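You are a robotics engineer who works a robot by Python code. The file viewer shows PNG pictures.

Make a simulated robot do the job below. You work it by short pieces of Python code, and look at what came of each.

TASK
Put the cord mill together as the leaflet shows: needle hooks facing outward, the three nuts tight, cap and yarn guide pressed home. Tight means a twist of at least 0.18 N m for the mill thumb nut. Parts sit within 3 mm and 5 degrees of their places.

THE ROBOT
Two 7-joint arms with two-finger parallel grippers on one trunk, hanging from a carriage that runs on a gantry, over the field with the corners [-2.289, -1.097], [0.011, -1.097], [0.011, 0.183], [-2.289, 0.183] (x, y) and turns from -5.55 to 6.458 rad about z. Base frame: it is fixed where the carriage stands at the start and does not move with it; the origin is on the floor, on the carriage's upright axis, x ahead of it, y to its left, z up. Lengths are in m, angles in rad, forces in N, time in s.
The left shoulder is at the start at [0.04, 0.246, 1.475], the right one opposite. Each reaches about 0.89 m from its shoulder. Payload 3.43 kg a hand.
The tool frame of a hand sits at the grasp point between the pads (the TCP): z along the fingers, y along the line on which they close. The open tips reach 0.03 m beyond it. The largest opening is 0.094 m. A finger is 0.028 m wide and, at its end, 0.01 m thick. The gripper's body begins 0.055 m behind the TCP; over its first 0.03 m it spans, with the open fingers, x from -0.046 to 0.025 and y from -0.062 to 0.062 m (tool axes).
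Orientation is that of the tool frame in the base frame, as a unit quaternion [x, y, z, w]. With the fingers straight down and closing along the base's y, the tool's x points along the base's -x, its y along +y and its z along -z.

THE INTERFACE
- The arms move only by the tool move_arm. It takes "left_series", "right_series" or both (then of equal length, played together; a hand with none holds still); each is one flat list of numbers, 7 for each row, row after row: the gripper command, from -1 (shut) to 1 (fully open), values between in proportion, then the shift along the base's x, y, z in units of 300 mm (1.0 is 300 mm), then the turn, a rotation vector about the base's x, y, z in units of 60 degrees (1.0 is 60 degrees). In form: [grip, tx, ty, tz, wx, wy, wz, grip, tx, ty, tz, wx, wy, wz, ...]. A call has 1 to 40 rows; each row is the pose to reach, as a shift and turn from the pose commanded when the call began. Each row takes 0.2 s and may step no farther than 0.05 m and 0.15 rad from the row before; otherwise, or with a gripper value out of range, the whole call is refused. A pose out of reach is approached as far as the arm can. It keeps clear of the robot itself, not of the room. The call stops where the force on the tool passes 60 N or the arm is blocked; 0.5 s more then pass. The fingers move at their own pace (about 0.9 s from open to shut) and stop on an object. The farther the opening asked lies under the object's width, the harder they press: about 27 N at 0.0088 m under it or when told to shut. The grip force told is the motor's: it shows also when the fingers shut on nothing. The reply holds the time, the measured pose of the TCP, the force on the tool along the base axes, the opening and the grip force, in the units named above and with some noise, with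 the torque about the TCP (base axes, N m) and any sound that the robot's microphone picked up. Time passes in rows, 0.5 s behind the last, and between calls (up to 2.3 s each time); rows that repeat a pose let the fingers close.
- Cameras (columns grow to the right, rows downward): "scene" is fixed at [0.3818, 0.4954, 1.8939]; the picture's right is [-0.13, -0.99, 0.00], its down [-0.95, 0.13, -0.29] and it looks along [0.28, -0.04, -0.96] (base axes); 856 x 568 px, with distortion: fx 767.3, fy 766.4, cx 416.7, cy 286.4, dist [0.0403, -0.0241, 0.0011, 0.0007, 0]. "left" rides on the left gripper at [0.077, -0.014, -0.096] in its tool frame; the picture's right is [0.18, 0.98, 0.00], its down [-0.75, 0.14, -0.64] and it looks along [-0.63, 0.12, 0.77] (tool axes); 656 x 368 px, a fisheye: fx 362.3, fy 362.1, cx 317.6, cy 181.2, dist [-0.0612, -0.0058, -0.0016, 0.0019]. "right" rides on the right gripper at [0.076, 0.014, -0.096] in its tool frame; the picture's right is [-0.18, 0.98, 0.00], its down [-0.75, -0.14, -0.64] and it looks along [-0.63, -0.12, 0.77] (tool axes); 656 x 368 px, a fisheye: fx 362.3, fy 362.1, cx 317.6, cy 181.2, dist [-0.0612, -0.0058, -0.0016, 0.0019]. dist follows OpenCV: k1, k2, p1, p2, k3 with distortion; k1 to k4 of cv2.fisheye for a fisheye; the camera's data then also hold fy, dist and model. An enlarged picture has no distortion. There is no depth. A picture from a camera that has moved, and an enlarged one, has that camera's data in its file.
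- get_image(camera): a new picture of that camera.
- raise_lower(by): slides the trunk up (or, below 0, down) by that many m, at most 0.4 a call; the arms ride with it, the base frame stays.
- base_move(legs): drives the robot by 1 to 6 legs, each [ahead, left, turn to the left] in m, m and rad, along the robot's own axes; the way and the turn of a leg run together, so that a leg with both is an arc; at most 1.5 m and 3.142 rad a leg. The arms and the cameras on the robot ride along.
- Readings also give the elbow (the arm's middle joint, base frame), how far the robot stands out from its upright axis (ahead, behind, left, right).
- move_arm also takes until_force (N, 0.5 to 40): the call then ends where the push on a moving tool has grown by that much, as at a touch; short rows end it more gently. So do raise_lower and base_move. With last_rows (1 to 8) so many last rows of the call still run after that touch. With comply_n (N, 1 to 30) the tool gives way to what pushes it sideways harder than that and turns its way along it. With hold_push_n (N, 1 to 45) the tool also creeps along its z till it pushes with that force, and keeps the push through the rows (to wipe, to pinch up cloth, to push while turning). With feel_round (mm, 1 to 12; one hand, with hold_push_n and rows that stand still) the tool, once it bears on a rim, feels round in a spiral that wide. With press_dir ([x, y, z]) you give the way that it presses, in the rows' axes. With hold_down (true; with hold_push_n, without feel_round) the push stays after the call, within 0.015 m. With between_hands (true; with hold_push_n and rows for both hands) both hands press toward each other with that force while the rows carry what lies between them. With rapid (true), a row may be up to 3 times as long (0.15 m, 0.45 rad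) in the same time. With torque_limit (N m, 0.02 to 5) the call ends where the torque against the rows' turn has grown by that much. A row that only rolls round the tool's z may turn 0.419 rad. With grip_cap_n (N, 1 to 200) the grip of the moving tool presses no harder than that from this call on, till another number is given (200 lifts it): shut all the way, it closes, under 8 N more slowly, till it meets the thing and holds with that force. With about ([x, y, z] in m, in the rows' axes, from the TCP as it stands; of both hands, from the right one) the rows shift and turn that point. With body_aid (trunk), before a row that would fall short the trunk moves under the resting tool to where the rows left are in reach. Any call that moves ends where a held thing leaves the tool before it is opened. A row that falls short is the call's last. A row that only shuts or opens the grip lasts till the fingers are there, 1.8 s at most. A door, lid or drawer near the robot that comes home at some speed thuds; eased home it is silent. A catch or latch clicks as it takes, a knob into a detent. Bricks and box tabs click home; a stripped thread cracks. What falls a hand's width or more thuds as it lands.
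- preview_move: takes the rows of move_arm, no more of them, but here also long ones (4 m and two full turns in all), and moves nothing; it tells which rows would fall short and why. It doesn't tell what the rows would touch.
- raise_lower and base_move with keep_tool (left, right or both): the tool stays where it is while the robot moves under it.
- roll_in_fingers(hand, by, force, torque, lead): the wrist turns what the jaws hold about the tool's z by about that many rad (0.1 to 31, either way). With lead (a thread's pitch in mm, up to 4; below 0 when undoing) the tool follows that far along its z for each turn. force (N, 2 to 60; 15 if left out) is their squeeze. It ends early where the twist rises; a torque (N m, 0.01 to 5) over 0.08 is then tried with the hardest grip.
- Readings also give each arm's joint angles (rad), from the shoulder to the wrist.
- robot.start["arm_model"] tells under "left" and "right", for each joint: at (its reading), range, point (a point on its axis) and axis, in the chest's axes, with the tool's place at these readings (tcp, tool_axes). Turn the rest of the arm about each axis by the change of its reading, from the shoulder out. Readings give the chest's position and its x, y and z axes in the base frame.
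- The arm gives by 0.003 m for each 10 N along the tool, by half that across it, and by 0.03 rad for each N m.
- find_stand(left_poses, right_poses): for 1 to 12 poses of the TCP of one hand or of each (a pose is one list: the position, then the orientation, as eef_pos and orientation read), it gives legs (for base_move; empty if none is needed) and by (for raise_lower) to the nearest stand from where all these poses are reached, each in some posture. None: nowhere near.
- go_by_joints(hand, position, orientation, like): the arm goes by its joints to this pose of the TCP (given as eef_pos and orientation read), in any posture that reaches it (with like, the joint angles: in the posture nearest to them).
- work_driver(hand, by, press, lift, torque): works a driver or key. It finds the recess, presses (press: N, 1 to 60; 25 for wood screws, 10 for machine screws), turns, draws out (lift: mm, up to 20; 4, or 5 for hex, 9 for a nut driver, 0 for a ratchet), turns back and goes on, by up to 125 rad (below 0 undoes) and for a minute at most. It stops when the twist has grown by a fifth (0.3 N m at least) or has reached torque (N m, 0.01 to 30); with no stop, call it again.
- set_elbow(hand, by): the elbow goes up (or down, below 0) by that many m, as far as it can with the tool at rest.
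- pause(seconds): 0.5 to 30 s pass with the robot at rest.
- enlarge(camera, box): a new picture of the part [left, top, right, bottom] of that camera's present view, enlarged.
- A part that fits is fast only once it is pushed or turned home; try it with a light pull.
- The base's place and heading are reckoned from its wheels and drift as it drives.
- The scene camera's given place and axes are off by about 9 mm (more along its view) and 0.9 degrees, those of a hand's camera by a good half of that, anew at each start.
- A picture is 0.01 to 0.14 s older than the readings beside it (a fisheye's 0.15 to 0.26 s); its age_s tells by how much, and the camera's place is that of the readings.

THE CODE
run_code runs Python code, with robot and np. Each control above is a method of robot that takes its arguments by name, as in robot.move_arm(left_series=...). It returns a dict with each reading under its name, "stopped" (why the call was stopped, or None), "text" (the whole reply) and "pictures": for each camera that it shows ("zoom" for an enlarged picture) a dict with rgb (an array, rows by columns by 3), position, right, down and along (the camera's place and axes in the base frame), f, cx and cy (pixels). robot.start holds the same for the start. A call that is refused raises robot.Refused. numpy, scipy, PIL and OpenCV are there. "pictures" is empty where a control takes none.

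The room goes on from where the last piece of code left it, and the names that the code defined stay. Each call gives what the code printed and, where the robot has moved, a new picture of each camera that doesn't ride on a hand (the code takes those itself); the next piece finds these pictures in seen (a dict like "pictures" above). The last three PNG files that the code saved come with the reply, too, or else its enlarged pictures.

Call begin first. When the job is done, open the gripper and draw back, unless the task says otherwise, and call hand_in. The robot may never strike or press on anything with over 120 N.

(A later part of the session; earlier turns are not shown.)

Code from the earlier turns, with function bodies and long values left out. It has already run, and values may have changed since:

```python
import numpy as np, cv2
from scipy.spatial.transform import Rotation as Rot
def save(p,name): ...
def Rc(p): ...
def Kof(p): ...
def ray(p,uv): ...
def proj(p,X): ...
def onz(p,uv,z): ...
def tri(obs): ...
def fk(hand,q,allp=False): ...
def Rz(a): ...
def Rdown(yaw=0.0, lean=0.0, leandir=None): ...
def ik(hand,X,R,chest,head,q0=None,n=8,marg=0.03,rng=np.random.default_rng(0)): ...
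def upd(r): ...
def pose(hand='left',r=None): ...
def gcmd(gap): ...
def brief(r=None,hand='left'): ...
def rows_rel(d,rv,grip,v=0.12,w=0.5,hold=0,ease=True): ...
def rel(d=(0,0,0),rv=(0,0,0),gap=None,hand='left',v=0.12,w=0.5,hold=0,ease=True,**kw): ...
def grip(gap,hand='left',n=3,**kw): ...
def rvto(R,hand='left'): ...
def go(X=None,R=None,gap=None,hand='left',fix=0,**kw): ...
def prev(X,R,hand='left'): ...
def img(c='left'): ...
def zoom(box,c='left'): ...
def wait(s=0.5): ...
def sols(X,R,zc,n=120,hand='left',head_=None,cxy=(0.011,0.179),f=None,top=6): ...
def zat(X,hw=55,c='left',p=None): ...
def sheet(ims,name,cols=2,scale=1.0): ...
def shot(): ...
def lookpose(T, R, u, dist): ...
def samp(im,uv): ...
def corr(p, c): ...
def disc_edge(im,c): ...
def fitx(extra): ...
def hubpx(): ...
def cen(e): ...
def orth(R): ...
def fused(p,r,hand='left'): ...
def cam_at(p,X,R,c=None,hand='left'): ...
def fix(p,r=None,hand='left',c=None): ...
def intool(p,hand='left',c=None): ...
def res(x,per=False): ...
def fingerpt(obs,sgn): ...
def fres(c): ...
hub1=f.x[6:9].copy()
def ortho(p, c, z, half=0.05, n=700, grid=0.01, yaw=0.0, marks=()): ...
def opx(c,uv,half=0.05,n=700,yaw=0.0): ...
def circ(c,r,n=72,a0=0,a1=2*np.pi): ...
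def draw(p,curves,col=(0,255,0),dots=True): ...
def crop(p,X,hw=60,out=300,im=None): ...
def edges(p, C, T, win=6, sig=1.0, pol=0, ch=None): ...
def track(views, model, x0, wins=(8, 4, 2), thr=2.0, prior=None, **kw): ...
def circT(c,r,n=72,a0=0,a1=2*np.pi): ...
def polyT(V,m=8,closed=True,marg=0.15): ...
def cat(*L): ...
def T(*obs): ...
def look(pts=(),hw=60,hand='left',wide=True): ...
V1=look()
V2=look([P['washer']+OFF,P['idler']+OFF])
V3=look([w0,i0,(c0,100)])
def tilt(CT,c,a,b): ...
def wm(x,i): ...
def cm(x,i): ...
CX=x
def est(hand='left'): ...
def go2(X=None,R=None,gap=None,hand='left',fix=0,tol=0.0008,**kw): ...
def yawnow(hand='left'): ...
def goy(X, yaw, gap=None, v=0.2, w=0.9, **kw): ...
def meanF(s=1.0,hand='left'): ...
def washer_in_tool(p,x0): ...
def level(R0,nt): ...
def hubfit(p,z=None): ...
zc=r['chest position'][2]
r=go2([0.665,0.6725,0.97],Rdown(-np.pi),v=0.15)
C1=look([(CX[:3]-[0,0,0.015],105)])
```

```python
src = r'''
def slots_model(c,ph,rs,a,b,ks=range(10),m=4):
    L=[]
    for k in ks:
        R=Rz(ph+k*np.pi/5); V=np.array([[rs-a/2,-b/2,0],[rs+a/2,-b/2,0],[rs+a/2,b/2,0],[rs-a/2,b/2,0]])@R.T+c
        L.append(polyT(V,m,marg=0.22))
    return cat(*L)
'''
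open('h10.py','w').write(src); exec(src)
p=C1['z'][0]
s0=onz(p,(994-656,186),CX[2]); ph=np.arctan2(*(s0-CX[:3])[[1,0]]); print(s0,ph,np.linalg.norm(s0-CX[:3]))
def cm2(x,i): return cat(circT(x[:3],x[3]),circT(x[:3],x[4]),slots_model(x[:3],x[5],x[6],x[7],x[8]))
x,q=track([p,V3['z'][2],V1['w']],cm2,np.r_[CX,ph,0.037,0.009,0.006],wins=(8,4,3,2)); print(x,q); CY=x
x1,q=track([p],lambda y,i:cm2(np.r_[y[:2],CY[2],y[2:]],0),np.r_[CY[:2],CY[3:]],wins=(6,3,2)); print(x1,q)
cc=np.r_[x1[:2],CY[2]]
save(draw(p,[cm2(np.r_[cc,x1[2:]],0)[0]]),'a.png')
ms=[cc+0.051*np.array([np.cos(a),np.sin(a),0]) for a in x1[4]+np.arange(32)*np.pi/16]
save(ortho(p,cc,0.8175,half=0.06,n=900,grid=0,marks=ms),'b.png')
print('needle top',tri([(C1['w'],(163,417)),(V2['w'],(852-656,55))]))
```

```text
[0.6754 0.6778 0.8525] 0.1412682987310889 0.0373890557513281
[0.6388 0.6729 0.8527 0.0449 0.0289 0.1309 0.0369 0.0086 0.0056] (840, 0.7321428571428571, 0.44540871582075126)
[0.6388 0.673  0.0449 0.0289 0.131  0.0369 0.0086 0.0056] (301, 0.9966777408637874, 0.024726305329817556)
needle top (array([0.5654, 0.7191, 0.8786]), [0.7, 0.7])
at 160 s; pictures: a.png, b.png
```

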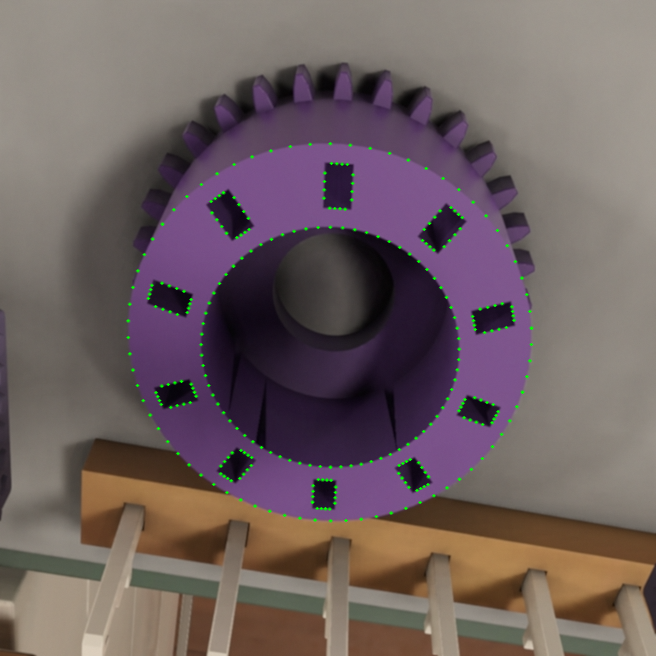

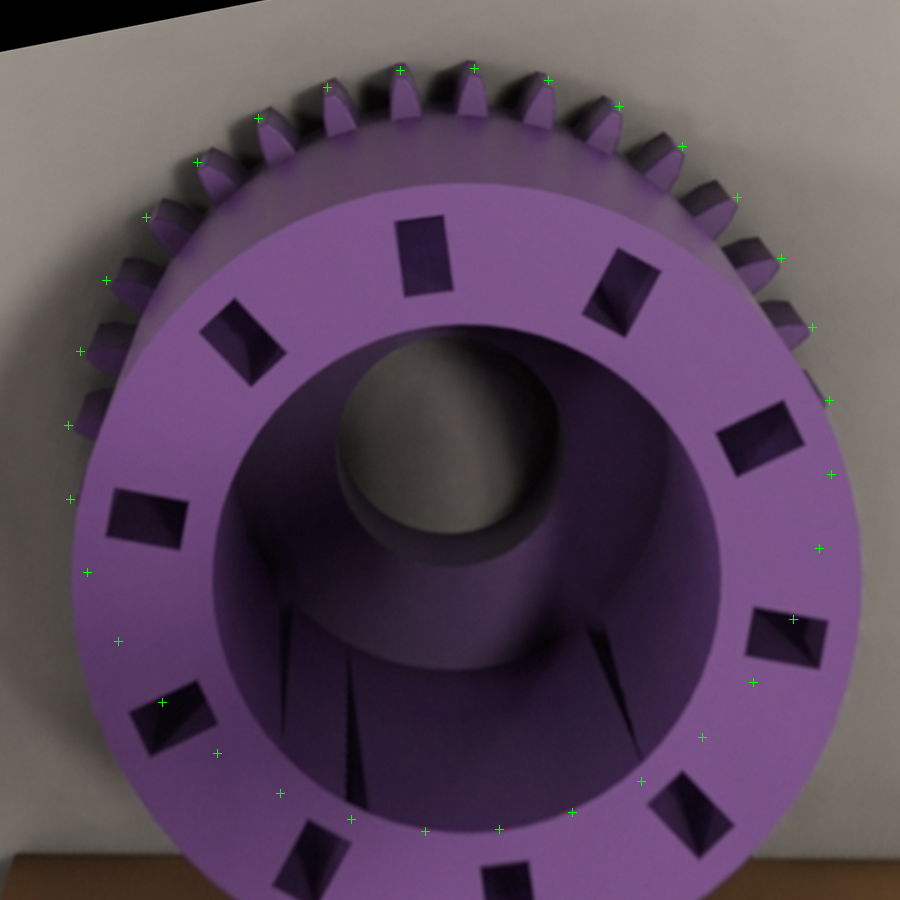

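```python
src = r'''
CYD=(0.0449,0.0289,0.0369,0.0086,0.0056)
def cyl_model(x):
    c=np.array(x[:3]); return tilt(cat(circT(c,CYD[0]),circT(c,CYD[1]),slots_model(c,x[3],*CYD[2:])),c,x[4],x[5])
def cyl_fit(p,x0,wins=(10,5,3,2),free=(0,1,2,3,4,5)):
    x0=np.array(x0,float); free=list(free)
    def full(y):
        x=x0.copy(); x[free]=y; return x
    y,q=track([p],lambda y,i:cyl_model(full(y)),x0[free],wins=wins); return full(y),q
def tilt(CT,c,a,b):
    R=Rot.from_rotvec([a,b,0]).as_matrix(); return (CT[0]-c)@R.T+c,CT[1]@R.T
def tolocal(p,X): return p['R'].T@(np.array(X)-p['X'])
'''
open('h11.py','w').write(src); exec(src)
yp=np.radians(-217.5)
r=goy([0.6388,0.673,0.95],yp); print(brief())
r=upd(robot.raise_lower(by=-0.06)); print(brief())
r=go2([0.6388,0.673,0.890],Rdown(yp),fix=2,v=0.05); print(brief())
V=look([(CY[:3],135)],wide=False); p=V['z'][0]
x,q=cyl_fit(p,np.r_[CY[:3],0.131,0,0]); print(x,q,tolocal(p,x[:3]),p['R'][:,2])
save(draw(p,[cyl_model(x)[0]]),'a.png')
```

```text
t161.5 X[0.6388 0.6733 0.949 ] yaw142.6 z[-0.004  0.001 -1.   ] F[-0.5, 0.1, -0.9] T[0.01, -0.02, -0.03] gap0.0939 gf0.1 q[ 0.91  1.93 -1.88  1.27 -0.7   0.45 -1.87] el[0.42 0.59 1.39] ch1.3432 | left joints allow a turn about the tool's z of: [2.094, -5.411]
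t162.8 X[0.6395 0.6721 0.89  ] yaw142.7 z[-0.004  0.001 -1.   ] F[0.2, 0.0, -0.9] T[-0.01, -0.04, -0.01] gap0.0939 gf0.0 q[ 0.94  1.93 -1.89  1.26 -0.73  0.44 -1.88] el[0.41 0.59 1.33] ch1.2836
t164.6 X[0.6407 0.6729 0.8897] yaw142.6 z[-0.003  0.003 -1.   ] F[0.3, 0.8, 0.8] T[-0.01, -0.03, -0.02] gap0.0939 gf0.2 q[ 0.94  1.93 -1.89  1.26 -0.72  0.44 -1.88] el[0.41 0.59 1.33] ch1.2836 | left joints allow a turn about the tool's z of: [2.094, -5.411]
[ 0.6402  0.6732  0.8523  0.1309 -0.0016  0.0057] (298, 0.9966442953020134, 0.23187225705467313) [0.0001 0.0004 0.0374] [-0.0037  0.0027 -1.    ]
at 165 s; pictures: scene, a.png
```

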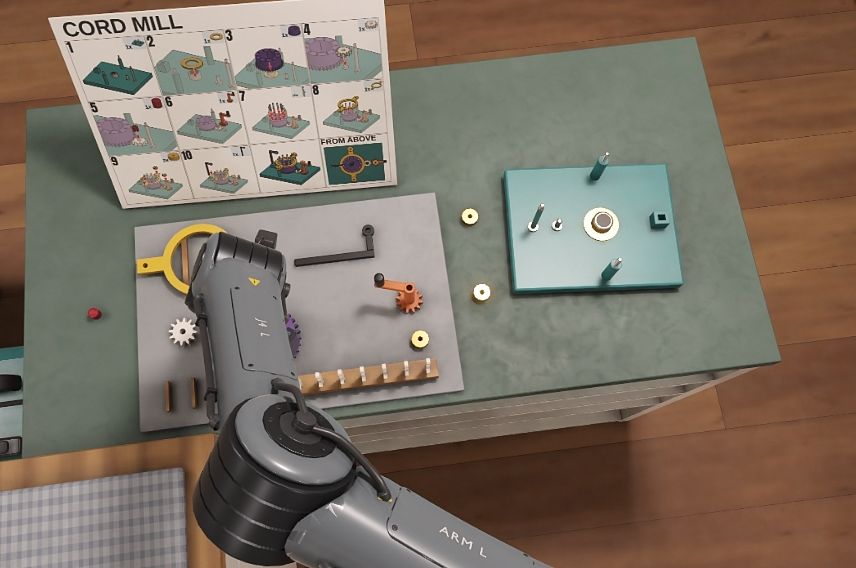

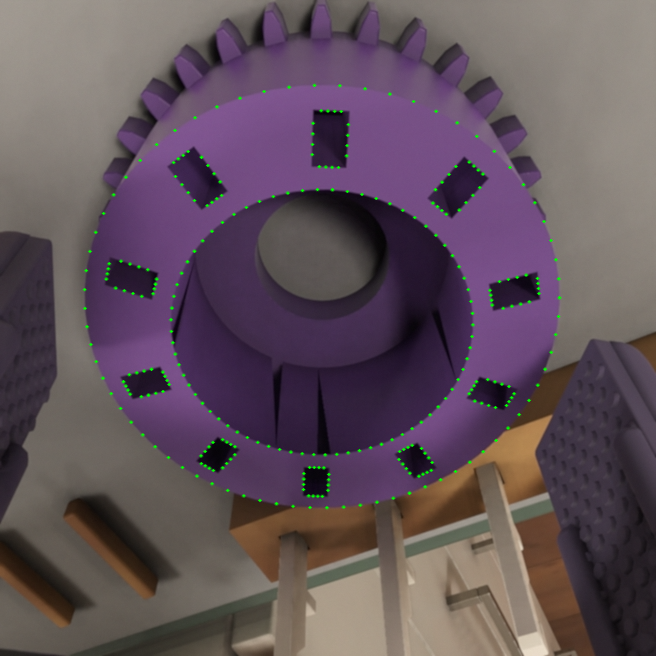

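```python
r=upd(robot.raise_lower(by=-0.033,until_force=4)); print(brief())
if not r['stopped']:
    r=grip(0.0,n=5,grip_cap_n=20); print(brief())
    r=upd(robot.raise_lower(by=0.07)); print(brief())
    print(meanF())
    V=look([(pose()[0]+[0,0,-0.005],170)]); p=V['z'][0]
    x,q=cyl_fit(p,np.r_[p['X']+[0,0,-0.0044],0.131,0,0],wins=(15,8,4,2)); print(x,q,tolocal(p,x[:3]),p['R'][:,2])
    save(draw(p,[cyl_model(x)[0]]),'a.png')
```

```text
t167.7 X[0.6397 0.6726 0.8575] yaw142.6 z[-0.003  0.003 -1.   ] F[0.2, 0.1, 0.8] T[0.01, -0.02, 0.01] gap0.0939 gf0.0 q[ 0.95  1.93 -1.9   1.26 -0.72  0.44 -1.88] el[0.41 0.59 1.29] ch1.2525
t169.2 X[0.6397 0.6725 0.8575] yaw142.6 z[-0.003  0.003 -1.   ] F[-0.1, 0.5, 0.7] T[-0.02, 0.0, -0.03] gap0.0901 gf15.9 q[ 0.95  1.93 -1.9   1.26 -0.72  0.44 -1.88] el[0.41 0.59 1.29] ch1.2525 | left joints allow a turn about the tool's z of: [2.094, -5.411]
t170.6 X[0.6377 0.6743 0.9264] yaw142.6 z[-0.003  0.003 -1.   ] F[0.4, -0.8, -1.7] T[0.0, -0.01, -0.04] gap0.0901 gf16.5 q[ 0.94  1.93 -1.89  1.27 -0.72  0.44 -1.88] el[0.41 0.59 1.36] ch1.3187
(array([ 0.7, -0.2, -1. ]), array([-0.06,  0.04,  0.03]))
[ 0.6391  0.6738  0.922   0.1306 -0.0014  0.004 ] (299, 0.9866220735785953, 0.22369403071998134) [ 0.0007 -0.0004  0.0044] [-0.003   0.0029 -1.    ]
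at 172 s; pictures: scene, a.png
```

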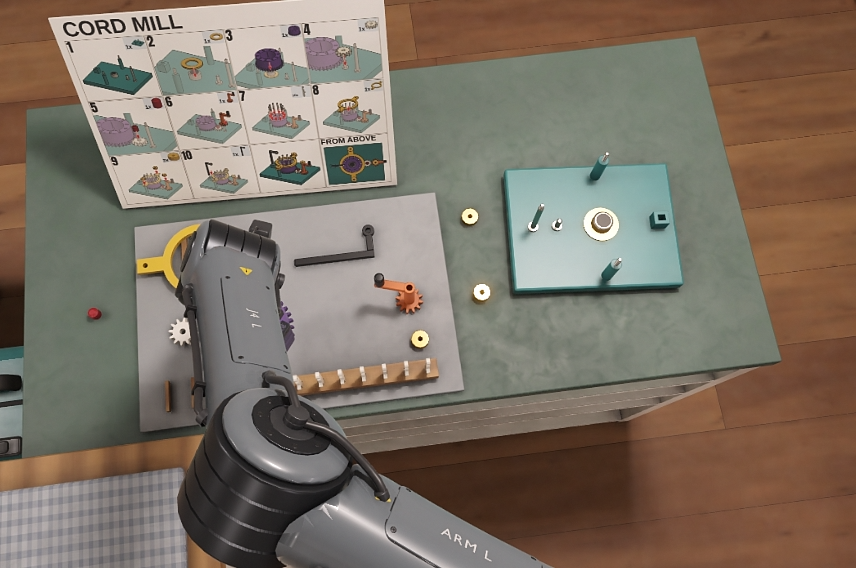

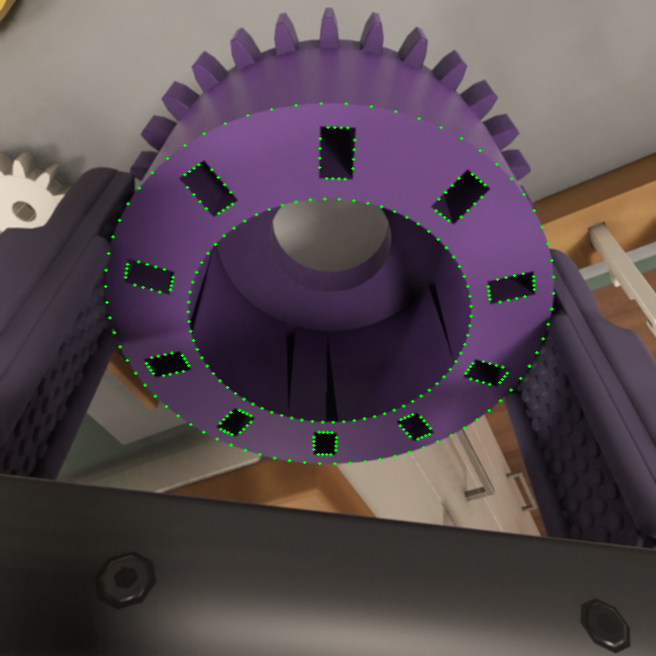

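```python
cyl_t=tolocal(p,x[:3]); cyl_n=p['R'].T@Rot.from_rotvec([x[4],x[5],0]).apply([0,0,1]); cyl_d=p['R'].T@np.array([np.cos(x[3]),np.sin(x[3]),0])
AX=np.radians(84.5)
r=upd(robot.raise_lower(by=0.06))
yl=yp+(AX-0.1306)
r=go2([0.69,0.42,0.985],Rdown((yp+yl)/2),v=0.12); print(brief())
r=go2([hub1[0],hub1[1],0.985],Rdown(yl),v=0.12); print(brief())
Rw=level(Rdown(yl),cyl_n)
r=upd(robot.raise_lower(by=-0.075)); print(brief())
r=go2(hub1+[0,0,0.045+0.012]-Rw@cyl_t,Rw,v=0.05,fix=2); print(brief())
V=look([(pose()[0]+[0,0,-0.005],170),(hub1,45)]); p=V['z'][0]
x,q=cyl_fit(p,np.r_[p['X']+p['R']@cyl_t,AX,0,0],wins=(8,4,2)); print(x,q,tolocal(p,x[:3]),np.degrees(x[3]))
POL=-1; print(hubfit(V['z'][1]))
sheet([V['w'],draw(V['z'][1],[circ(hub1,0.01095)])],'a.png')
```

```text
t176.1 X[0.6917 0.4201 0.9849] yaw-179.0 z[ 0.008  0.002 -1.   ] F[0.4, 0.4, -2.0] T[-0.03, -0.02, 0.01] gap0.0901 gf16.2 q[ 1.09  1.69 -1.57  1.54 -1.08  0.06 -0.85] el[0.47 0.55 1.38] ch1.3766 | left joints allow a turn about the tool's z of: [2.094, -3.84]
t178.8 X[0.749  0.1612 0.9857] yaw-140.5 z[-0.001 -0.003 -1.   ] F[-0.5, -1.3, -2.2] T[0.01, 0.01, -0.02] gap0.0901 gf16.3 q[ 1.25  1.04 -1.47  1.08 -1.34 -0.06 -0.02] el[0.55 0.35 1.32] ch1.3817 | left joints allow a turn about the tool's z of: [3.142, -2.967]
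t180.3 X[0.7483 0.1609 0.9111] yaw-140.6 z[-0.001 -0.003 -1.   ] F[-0.7, -0.3, -1.7] T[0.01, 0.0, -0.01] gap0.0901 gf16.1 q[ 1.28  1.04 -1.52  1.09 -1.32 -0.03 -0.  ] el[0.55 0.36 1.25] ch1.3052
t181.9 X[0.7502 0.1595 0.9023] yaw-140.5 z[-0.002 -0.005 -1.   ] F[-0.3, 0.1, -1.9] T[-0.01, -0.01, 0.01] gap0.0901 gf16.5 q[ 1.26  1.02 -1.52  1.05 -1.31 -0.03 -0.02] el[0.55 0.35 1.24] ch1.3052 | left joints allow a turn about the tool's z of: [3.142, -3.142]
[ 0.7513  0.1598  0.8979  1.4742 -0.0067 -0.0026] (295, 0.9864406779661017, 0.22020970152493302) [ 0.0007 -0.0004  0.0044] 84.46471635099265
(array([0.7501, 0.1612]), (37, 0.972972972972973, 0.24091546091375052))
at 182 s; pictures: scene, a.png
```

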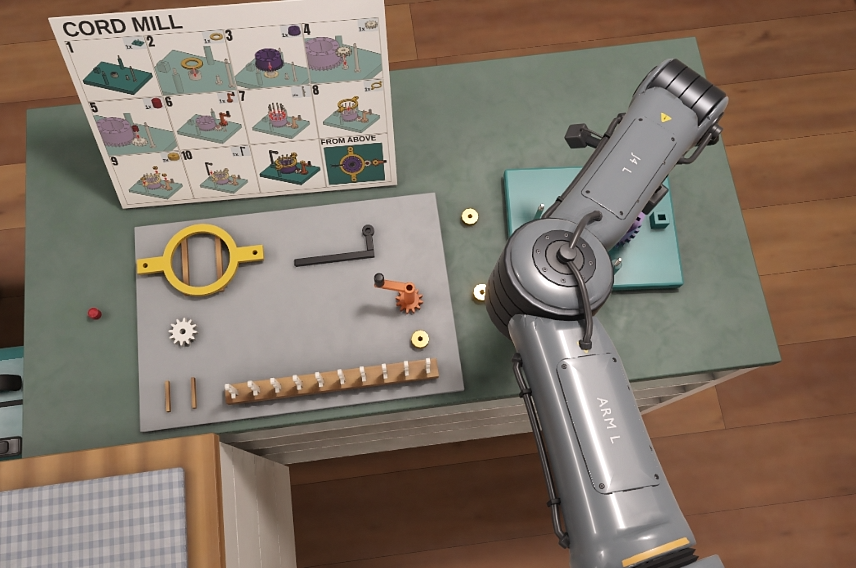

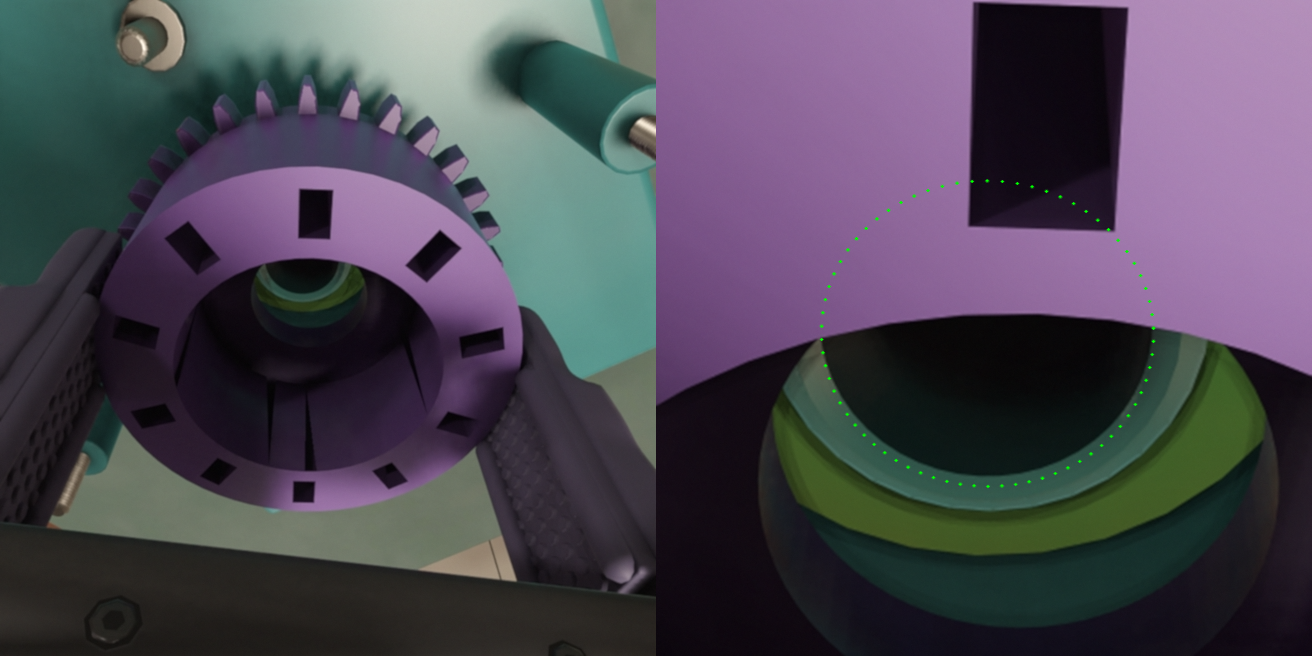

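```python
def cyl_err():
    V=look([(pose()[0]+[0,0,-0.005],170),(hub1,45)],wide=False); p=V['z'][0]
    x,q=cyl_fit(p,np.r_[p['X']+p['R']@cyl_t,AX,0,0],wins=(6,3,2)); h,q2=hubfit(V['z'][1]); n=Rot.from_rotvec([x[4],x[5],0]).apply([0,0,1])
    b=x[:3]-0.045*n; e=h-b[:2]; print('err',e*1000,'bottom z',round(b[2],4),'tilt',x[4:6],q2); return e
for i in range(6):
    e=cyl_err()
    if np.linalg.norm(e)<0.0005: break
    rel([e[0]*0.85,e[1]*0.85,0],hold=1)
r=upd(robot.raise_lower(by=-0.03,until_force=4)); print(brief())
print(meanF()); cyl_err()
V=look(); save(V['w'],'a.png')
```

```text
err [-1.3751  1.3216] bottom z 0.8529 tilt [-0.0066 -0.0025] (36, 1.0, 0.2352971780842705)
err [-0.4455  0.0027] bottom z 0.8535 tilt [-0.0065 -0.0024] (38, 1.0, 0.24151445052907095)
t186.3 X[0.7485 0.1594 0.8766] yaw-140.5 z[-0.002 -0.005 -1.   ] F[-0.6, -0.8, -1.2] T[-0.05, 0.01, 0.04] gap0.0901 gf16.3 q[ 1.26  1.03 -1.52  1.07 -1.31 -0.03 -0.01] el[0.56 0.35 1.22] ch1.2778 STOP:the force on the tool changed by as much as was asked; the commanded pose is now the measured one | stopped: the force on the tool changed by as much as was asked; the commanded pose is now the measured one
(array([-0.4,  0.2, -1.5]), array([0.03, 0.01, 0.  ]))
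err [0.1595 0.2346] bottom z 0.8273 tilt [-0.0066 -0.0023] (72, 1.0, 0.24814461730220017)
at 188 s; pictures: scene, a.png
```

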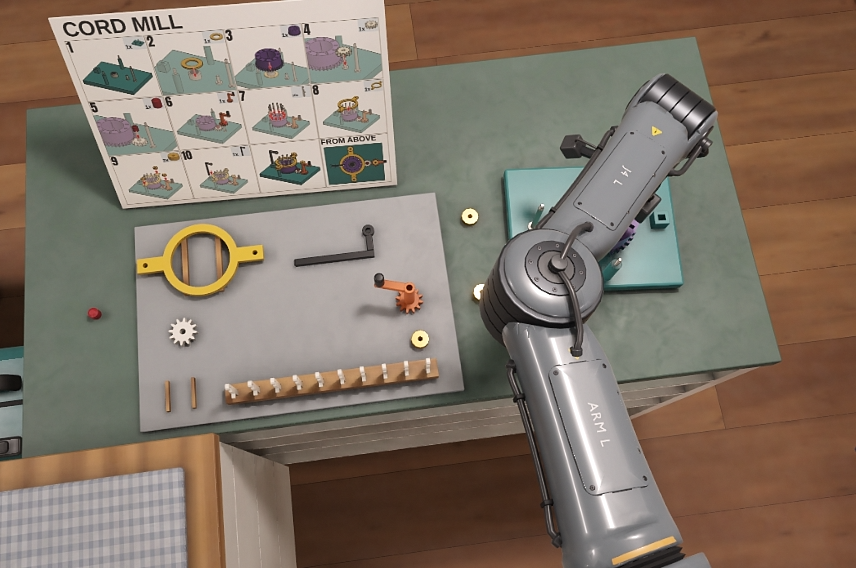

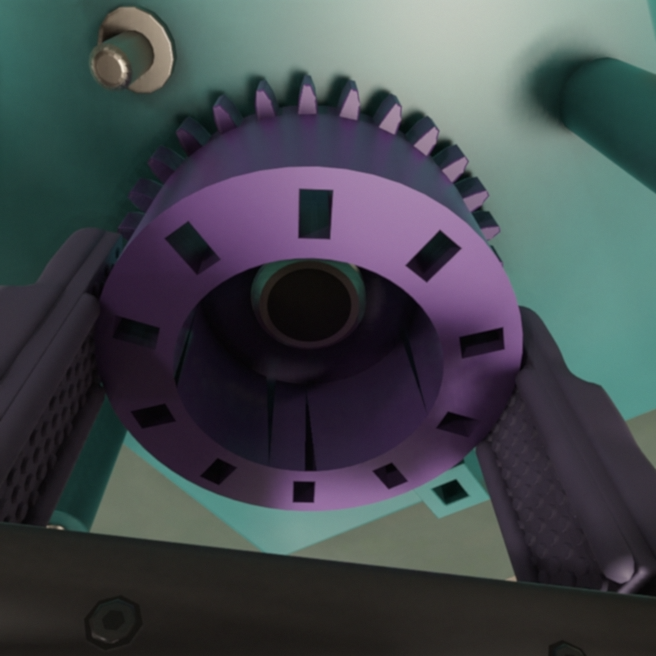

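```python
r=upd(robot.raise_lower(by=-0.001)); print(brief())
r=grip(0.094,n=4,grip_cap_n=200); print(brief())
r=upd(robot.raise_lower(by=0.09,until_force=5)); print(brief())
pin0=np.array([0.7552,0.2261,0.8463]); shaft0=np.array([0.7593,0.2625,0.9053])
r=go2([0.765,0.19,0.965],Rdown(np.radians(-95.5))); print(brief())
V=look([(hub1+[0,0,0.02],110),(pin0,55)]); p=V['z'][0]
x,q=cyl_fit(p,np.r_[hub1[:2],0.8707,AX,0,0],wins=(12,6,3,2)); print(x,q,np.degrees(x[3])); CYM=x
sheet([V['w'],draw(p,[cyl_model(x)[0]]),V['z'][1]],'a.png')
```

```text
t188.9 X[0.75   0.1609 0.8769] yaw-140.5 z[-0.003 -0.003 -1.   ] F[0.4, 0.1, -0.4] T[0.04, 0.06, -0.02] gap0.0901 gf16.0 q[ 1.26  1.03 -1.52  1.06 -1.31 -0.03 -0.01] el[0.55 0.35 1.22] ch1.2779
t189.9 X[0.7489 0.1605 0.8755] yaw-140.5 z[-0.003 -0.003 -1.   ] F[0.5, -0.1, -0.4] T[-0.01, 0.03, 0.0] gap0.0939 gf0.1 q[ 1.26  1.03 -1.52  1.06 -1.3  -0.03 -0.01] el[0.55 0.35 1.22] ch1.2778 | left joints allow a turn about the tool's z of: [3.142, -3.142]
t196.0 X[0.7494 0.1585 0.966 ] yaw-140.5 z[-0.003 -0.003 -1.   ] F[0.3, 0.9, 0.8] T[0.0, 0.0, -0.01] gap0.0939 gf0.1 q[ 1.27  1.03 -1.52  1.07 -1.31 -0.03 -0.01] el[0.56 0.35 1.31] ch1.3666
t198.1 X[0.7654 0.1909 0.9644] yaw-95.6 z[ 0.     0.003 -1.   ] F[0.0, -0.3, 0.4] T[0.02, -0.04, -0.01] gap0.0939 gf0.1 q[ 1.19  1.06 -1.4   0.99 -1.34 -0.07  0.66] el[0.55 0.36 1.3 ] ch1.3667 | left joints allow a turn about the tool's z of: [4.014, -2.443]
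[ 0.7501  0.1599  0.8726  1.4734 -0.0033 -0.0046] (302, 1.0, 0.23708592764707462) 84.4186457823241
at 199 s; pictures: scene, a.png
```

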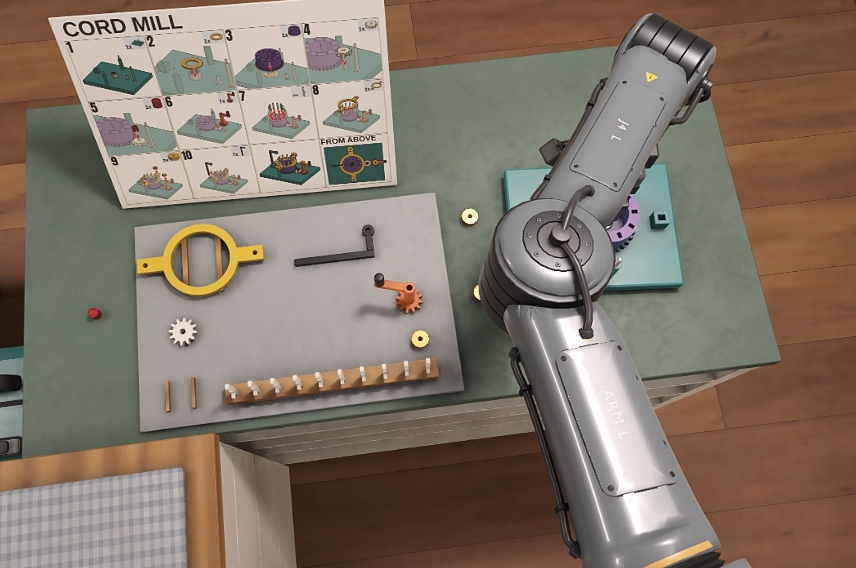

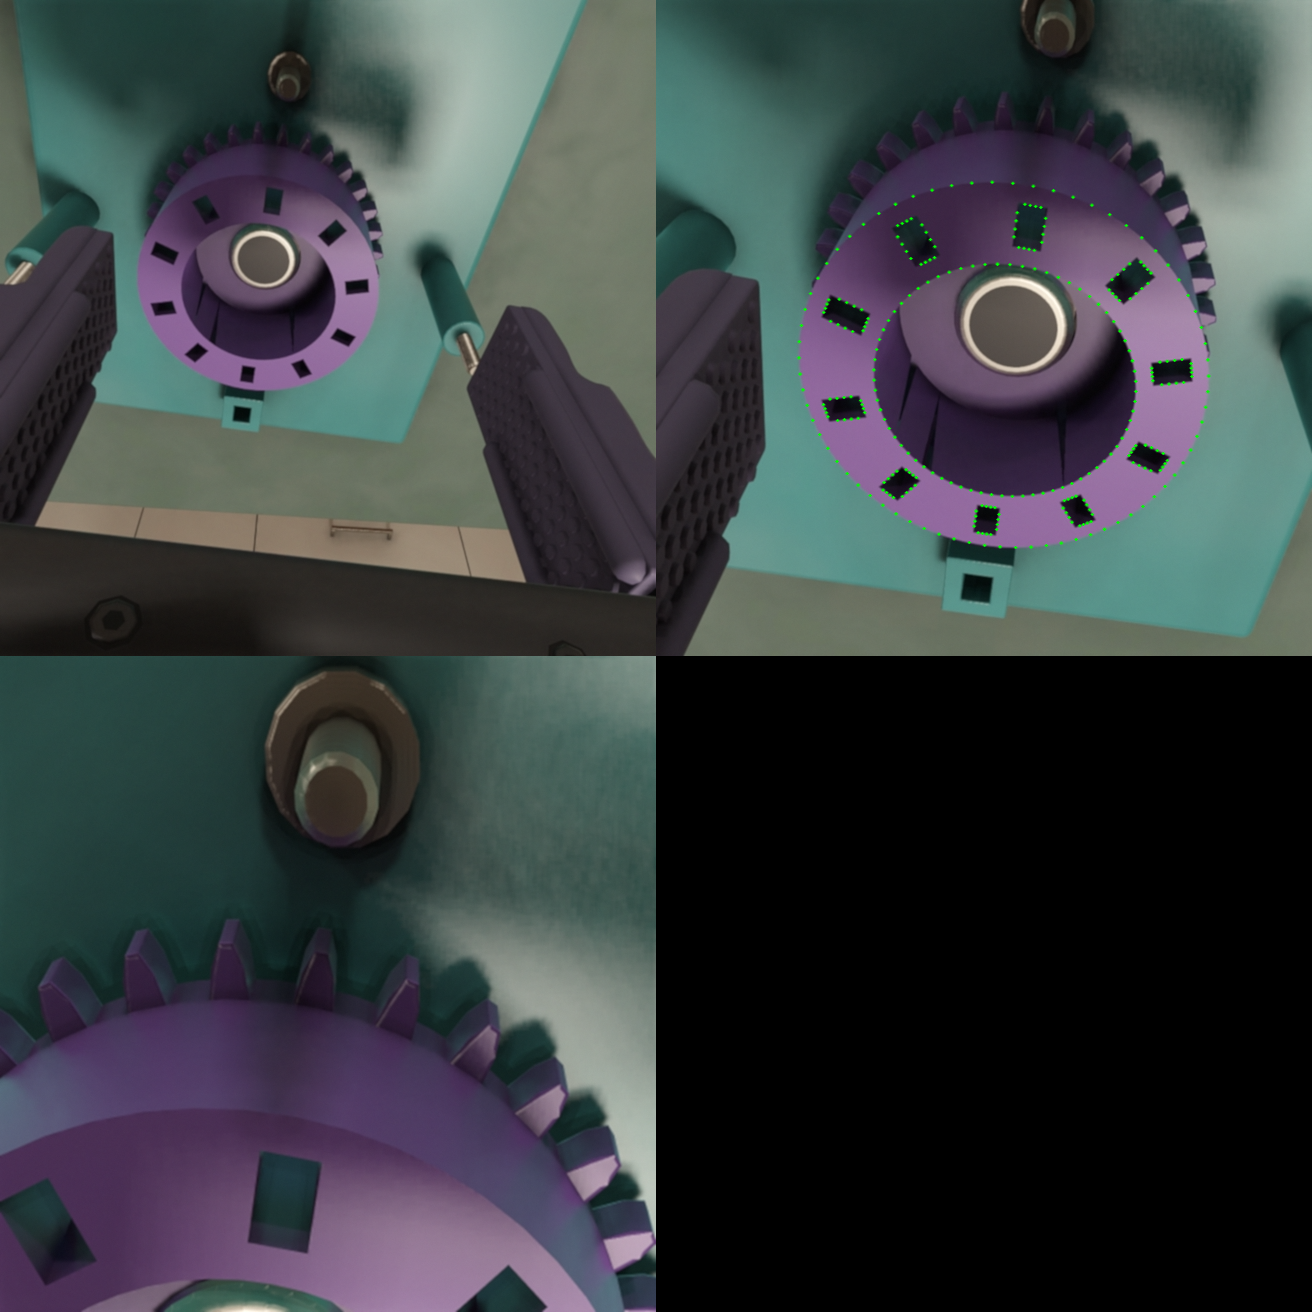

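```python
xh,q=track([p],lambda y,i:circT(y,0.01095),hub1,wins=(8,4,2),ch=np.array([1.,0,0]),pol=-1); print('hub',xh,q,'cyl top above hub top',CYM[2]-xh[2])
src = r'''
def gear_model(c,ph,g,hole=True,ks=range(12)):
    # g: hole r, root r, tip r, half widths at root, mid, tip
    c=np.array(c); L=[circT(c,g[0],36)] if hole else []
    rm=g[1]+0.5*(g[2]-g[1])
    for k in ks:
        R=Rz(ph+k*np.pi/6); V=np.array([[g[1],-g[3],0],[rm,-g[4],0],[g[2],-g[5],0],[g[2],g[5],0],[rm,g[4],0],[g[1],g[3],0]])@R.T+c
        L.append(polyT(V,3,closed=False,marg=0.25))
    return cat(*L)
'''
open('h12.py','w').write(src); exec(src)
r=go2([0.68,0.45,0.97],Rdown(-2.4),v=0.2); print(brief())
r=go2([0.666,0.72,0.95],Rdown(-np.pi),v=0.2); print(brief())
r=upd(robot.raise_lower(by=-0.12,keep_tool='left')); print(brief())
i0=np.array([0.666,0.7897,0.8178])
r=go2([0.666,0.7897,0.90],Rdown(-np.pi),gap=0.06,v=0.1); print(brief())
I1=look([(i0,55)]); save(ortho(I1['z'][0],i0,i0[2],half=0.025,n=700,grid=0.005),'a.png')
```

```text
hub [0.7498 0.1592 0.8403] (72, 1.0, 0.006142854695131167) cyl top above hub top 0.03230000095567398
t200.8 X[0.6799 0.4515 0.9692] yaw-137.5 z[-0.001 -0.003 -1.   ] F[-0.2, -0.3, 0.7] T[-0.01, -0.02, -0.03] gap0.0939 gf0.1 q[ 0.89  1.75 -1.48  1.56 -0.99  0.13 -0.14] el[0.46 0.56 1.39] ch1.3667 | left joints allow a turn about the tool's z of: [2.793, -3.142]
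t203.0 X[0.6658 0.7197 0.9513] yaw-179.9 z[-0.006 -0.004 -1.   ] F[-0.9, 1.2, 0.6] T[-0.01, -0.01, -0.02] gap0.0939 gf0.1 q[ 0.72  1.74 -2.    0.96 -0.39  0.71 -1.05] el[0.46 0.56 1.38] ch1.3688 | left joints allow a turn about the tool's z of: [2.793, -5.236]
t205.2 X[0.6665 0.7197 0.9521] yaw-179.8 z[-0.004 -0.002 -1.   ] F[-0.1, -0.1, 0.1] T[-0.03, 0.01, 0.01] gap0.0939 gf0.1 q[ 0.57  1.98 -1.61  1.11 -0.74  0.71 -1.28] el[0.43 0.57 1.34] ch1.2507
t206.7 X[0.6645 0.7904 0.8987] yaw179.8 z[ 0.004 -0.    -1.   ] F[-0.2, -0.6, 0.9] T[-0.02, 0.0, 0.02] gap0.06 gf0.1 q[ 0.81  1.76 -2.14  0.73 -0.42  0.93 -1.18] el[0.45 0.57 1.27] ch1.2508 | left joints allow a turn about the tool's z of: [2.793, -4.538]
at 207 s; pictures: scene, a.png
```

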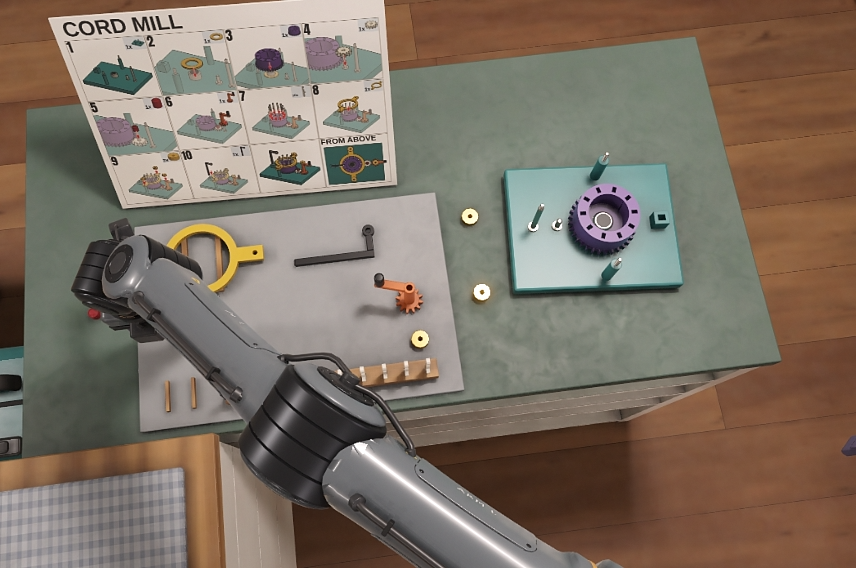

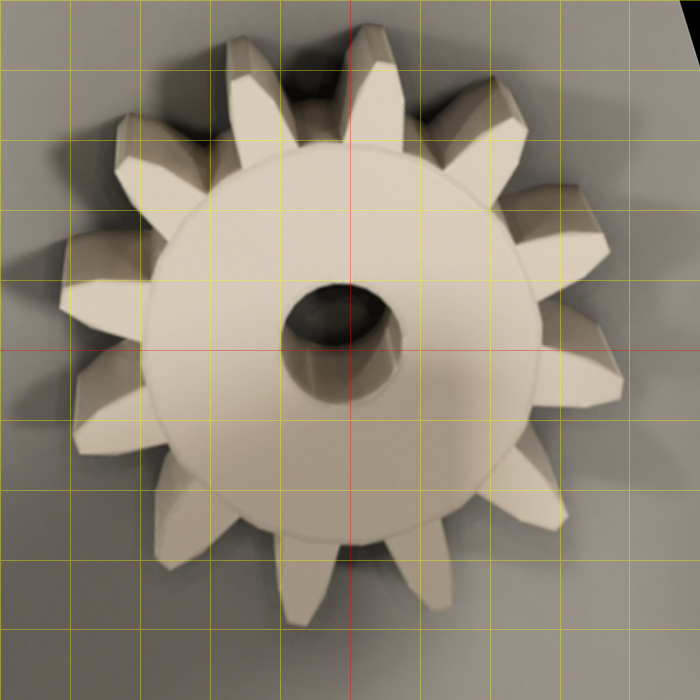

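```python
g0=np.array([0.0043,0.01425,0.0203,0.0022,0.0017,0.0007])
p=I1['z'][0]
x,q=track([p,V3['z'][1],V2['z'][1]],lambda y,i:gear_model(y[:3]+(y[10+2*(i-1):12+2*(i-1)].tolist()+[0] if i else 0),y[3],np.r_[y[4],0.01425,y[6:10]]),np.r_[0.6664,0.7903,0.818,np.radians(-8.3),g0,np.zeros(4)],wins=(10,5,3,2),prior=np.r_[1,1,0.0002,1,np.ones(6),np.ones(4)*0.01]); print(x,q,np.degrees(x[3]))
GI=np.r_[x[4],0.01425,x[6:10]]; IX=x[:4].copy()
def gear_fit(p,x0,free=(0,1,3),wins=(10,5,3,2),g=None,**kw):
    x0=np.array(x0,float); free=list(free); g=GI if g is None else g
    def full(y):
        x=x0.copy(); x[free]=y; return x
    def m(y,i):
        x=full(y); return tilt(gear_model(x[:3],x[3],g,**kw),x[:3],x[4],x[5])
    y,q=track([p],m,x0[free],wins=wins); return full(y),q,m(y,0)[0]
# closing axis (azimuth 90+yaw) must lie midway between two teeth
yp=-np.pi+IX[3]+np.radians(15); print(np.degrees(yp))
r=upd(robot.raise_lower(by=-0.035)); 
r=go2([IX[0],IX[1],0.856],Rdown(yp),gap=0.052,fix=2,v=0.05); print(brief())
V=look([(IX[:3],70)]); p=V['z'][0]; x,q,C=gear_fit(p,np.r_[IX,0,0]); print(x,q,tolocal(p,x[:3]))
sheet([V['w'],draw(p,[C])],'a.png')
```

```text
[ 0.6652  0.7901  0.8149 -0.16    0.0044  0.0143  0.0207  0.0022  0.0019  0.0008  0.0017 -0.0015  0.002   0.0002] (644, 0.9696048632218845, 0.24850973063796086) -9.168883930836444
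-174.16888393083644
t210.6 X[0.6659 0.7899 0.8572] yaw-174.3 z[-0.002 -0.    -1.   ] F[0.8, 0.1, 0.0] T[-0.03, -0.02, 0.0] gap0.0521 gf0.0 q[ 0.87  1.74 -2.19  0.71 -0.43  0.94 -1.09] el[0.45 0.57 1.22] ch1.2154 | left joints allow a turn about the tool's z of: [2.793, -4.363]
[ 0.6664  0.7906  0.8149 -0.2093  0.      0.    ] (11, 0.7272727272727273, 0.44494623932485167) [0.0004 0.0002 0.0426]
at 211 s; pictures: scene, a.png
```

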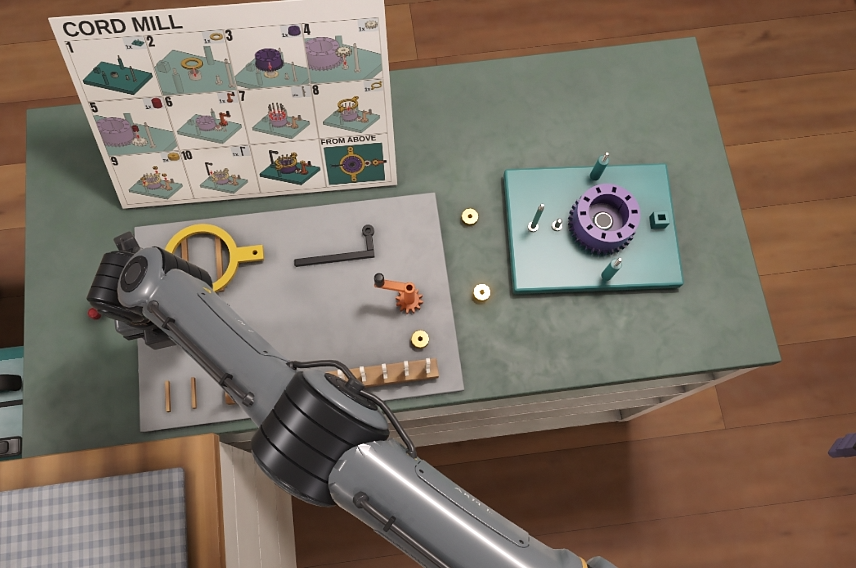

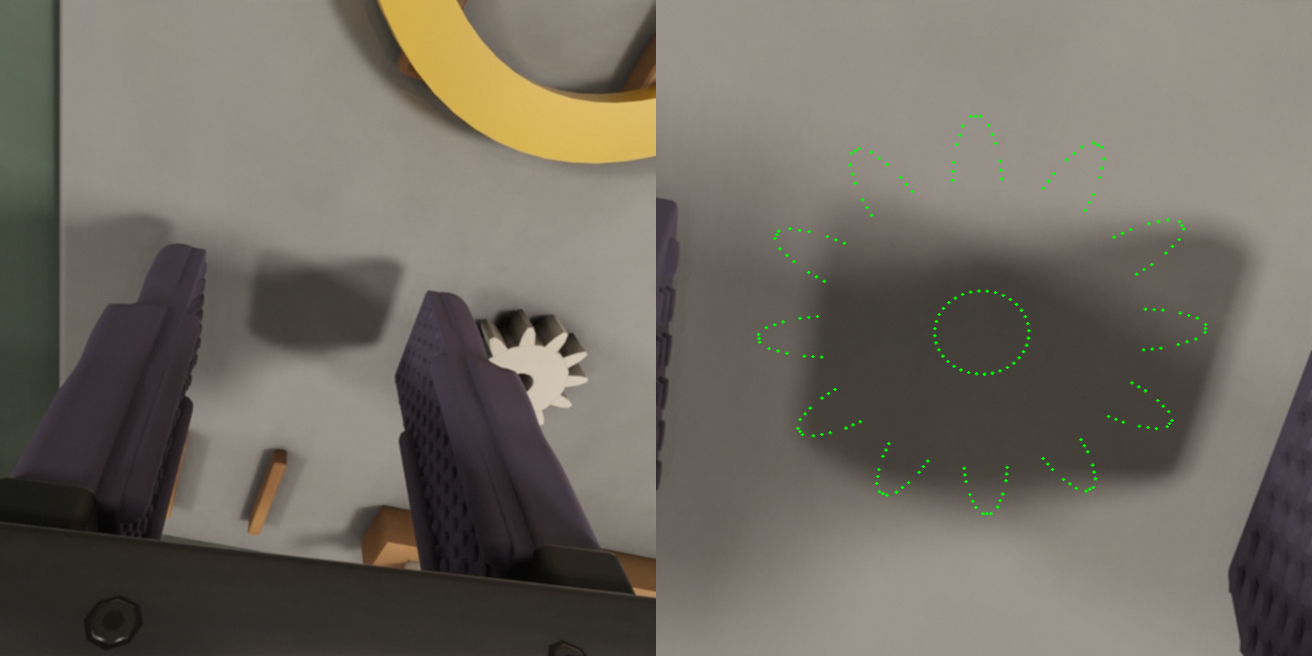

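```python
r=upd(robot.raise_lower(by=0.04)); print(brief())
g1=onz(V['w'],(523,382),0.8175); print(g1)
r=go2([g1[0],g1[1],0.90],Rdown(-np.pi),gap=0.06,v=0.08); print(brief())
I2=look([(g1,60)]); sheet([I2['w'],ortho(I2['z'][0],g1,0.8175,half=0.03,n=656,grid=0.005)],'a.png')
```

```text
t212.2 X[0.6656 0.7897 0.896 ] yaw-174.3 z[-0.002 -0.    -1.   ] F[0.4, 0.1, 0.3] T[0.01, 0.01, -0.02] gap0.0521 gf0.1 q[ 0.88  1.74 -2.2   0.7  -0.45  0.94 -1.11] el[0.45 0.57 1.26] ch1.2521
[0.6574 0.7208 0.8175]
t213.6 X[0.6593 0.7213 0.9001] yaw-179.8 z[ 0.    -0.002 -1.   ] F[-0.2, -0.8, -0.3] T[-0.03, 0.02, 0.03] gap0.0603 gf0.2 q[ 0.72  1.91 -1.79  1.09 -0.66  0.65 -1.25] el[0.43 0.58 1.31] ch1.2521 | left joints allow a turn about the tool's z of: [2.967, -4.887]
at 214 s; pictures: scene, a.png
```

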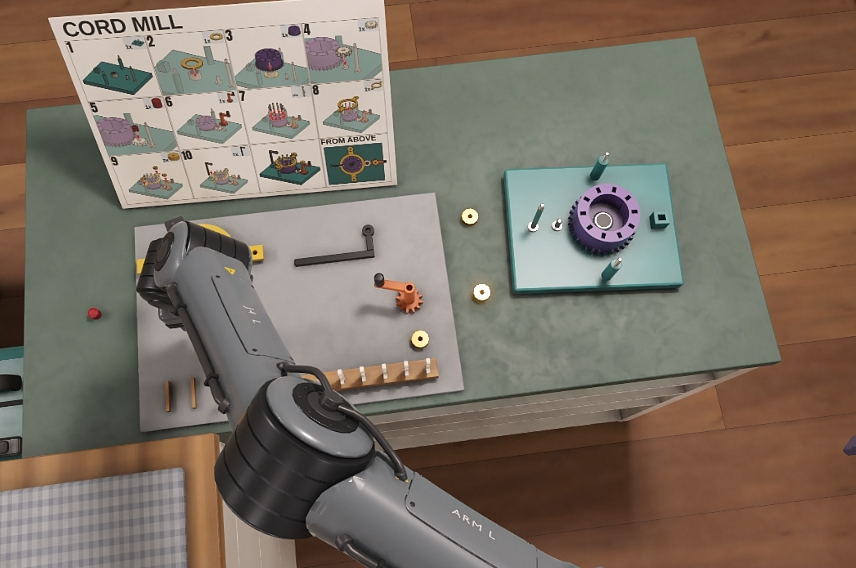

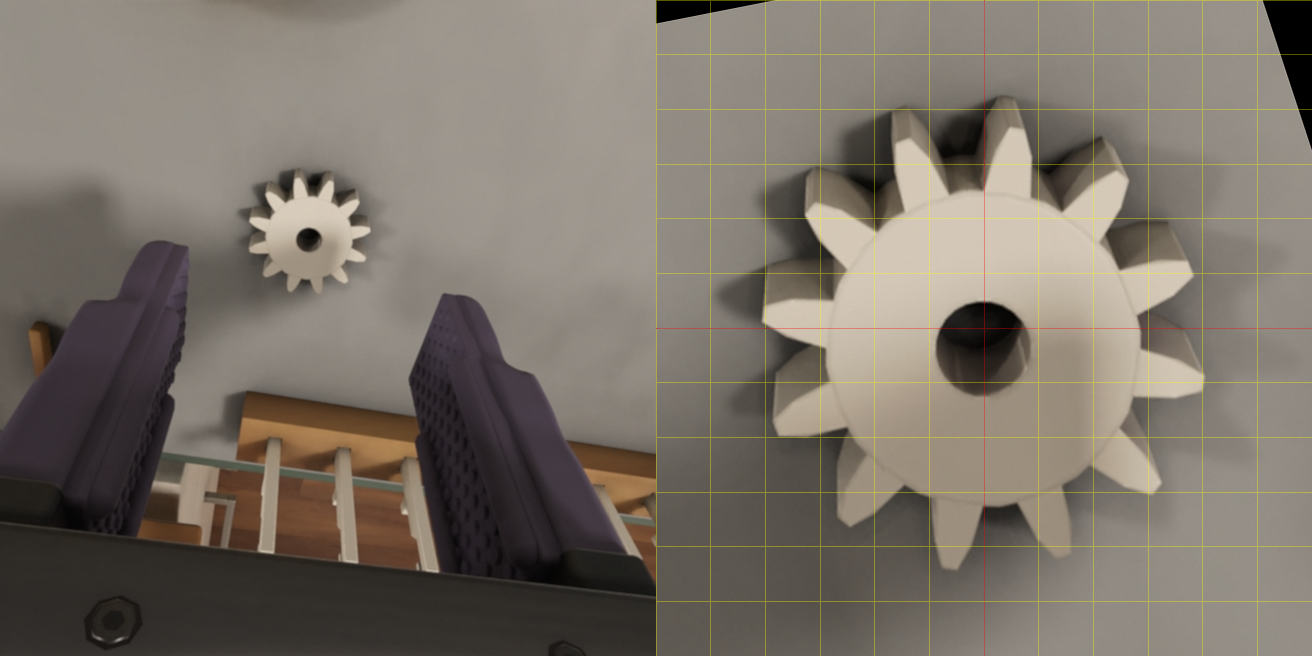

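```python
p=I2['z'][0]
x,q=track([p],lambda y,i:gear_model([y[0],y[1],0.8178],y[2],np.r_[y[3],0.01425,y[4:8]]),np.r_[g1[0]-0.0019,g1[1],np.radians(-7.5),0.0043,0.0203,0.0022,0.0018,0.0008],wins=(8,4,3,2)); print(x,q,np.degrees(x[2]))
GI=np.r_[x[3],0.01425,x[4:8]]; IX=np.r_[x[:2],0.8178,x[2]]
yp=-np.pi+IX[3]+np.radians(15)
r=go2([IX[0],IX[1],0.856],Rdown(yp),gap=0.052,fix=2,v=0.05); print(brief())
V=look([(IX[:3],70)]); p=V['z'][0]; x,q,C=gear_fit(p,np.r_[IX,0,0]); print(x,q,tolocal(p,x[:3]))
ims=[draw(p,[C])]
if q[0]>150 and np.abs(tolocal(p,x[:3])[:2]).max()<0.002:
    r=upd(robot.raise_lower(by=-(p['X'][2]-0.8395),until_force=4)); print(brief())
    r=grip(0.0,n=5,grip_cap_n=15); print(brief())
    r=upd(robot.raise_lower(by=0.05)); print(brief())
    V=look([(pose()[0]+[0,0,-0.022],80)]); p=V['z'][0]
    x,q,C=gear_fit(p,np.r_[p['X']+[0,0,-0.0217],IX[3],0,0],free=range(6)); print(x,q,tolocal(p,x[:3])); ims.append(draw(p,[C]))
sheet(ims,'a.png')
```

```text
[ 0.6556  0.7209 -0.1558  0.0043  0.0203  0.0021  0.0019  0.0008] (212, 0.9481132075471698, 0.2513253477776447) -8.926446073583172
t216.7 X[0.6562 0.7217 0.8563] yaw-173.9 z[ 0.004 -0.008 -1.   ] F[1.0, -0.3, 0.2] T[-0.04, 0.0, 0.03] gap0.0521 gf0.0 q[ 0.83  1.83 -1.98  1.03 -0.54  0.65 -1.08] el[0.44 0.57 1.28] ch1.2521 | left joints allow a turn about the tool's z of: [2.967, -5.061]
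[ 0.6569  0.721   0.8178 -0.1546  0.      0.    ] (195, 0.7692307692307693, 0.5806077761509839) [-0.0005  0.0002  0.0389]
t218.9 X[0.656  0.7202 0.839 ] yaw-173.9 z[ 0.004 -0.008 -1.   ] F[-0.5, -0.3, 0.8] T[-0.03, 0.02, 0.0] gap0.0521 gf0.1 q[ 0.85  1.82 -2.    1.03 -0.55  0.65 -1.09] el[0.44 0.57 1.27] ch1.2383
t221.0 X[0.6561 0.7203 0.8394] yaw-173.9 z[ 0.004 -0.004 -1.   ] F[-0.4, -0.2, -0.3] T[0.0, -0.02, -0.02] gap0.0385 gf12.8 q[ 0.85  1.82 -2.    1.03 -0.54  0.65 -1.08] el[0.44 0.58 1.26] ch1.2383 | left joints allow a turn about the tool's z of: [2.967, -5.061]
t222.3 X[0.656  0.7203 0.8886] yaw-173.9 z[ 0.004 -0.004 -1.   ] F[0.1, 0.0, 0.7] T[-0.03, -0.06, -0.03] gap0.0385 gf13.1 q[ 0.84  1.83 -1.98  1.03 -0.55  0.65 -1.09] el[0.44 0.58 1.32] ch1.2852
[ 0.6558  0.7207  0.8671 -0.1537 -0.003   0.0089] (196, 0.826530612244898, 0.4661204241787212) [-0.0002 -0.0003  0.0213]
at 223 s; pictures: scene, a.png
```

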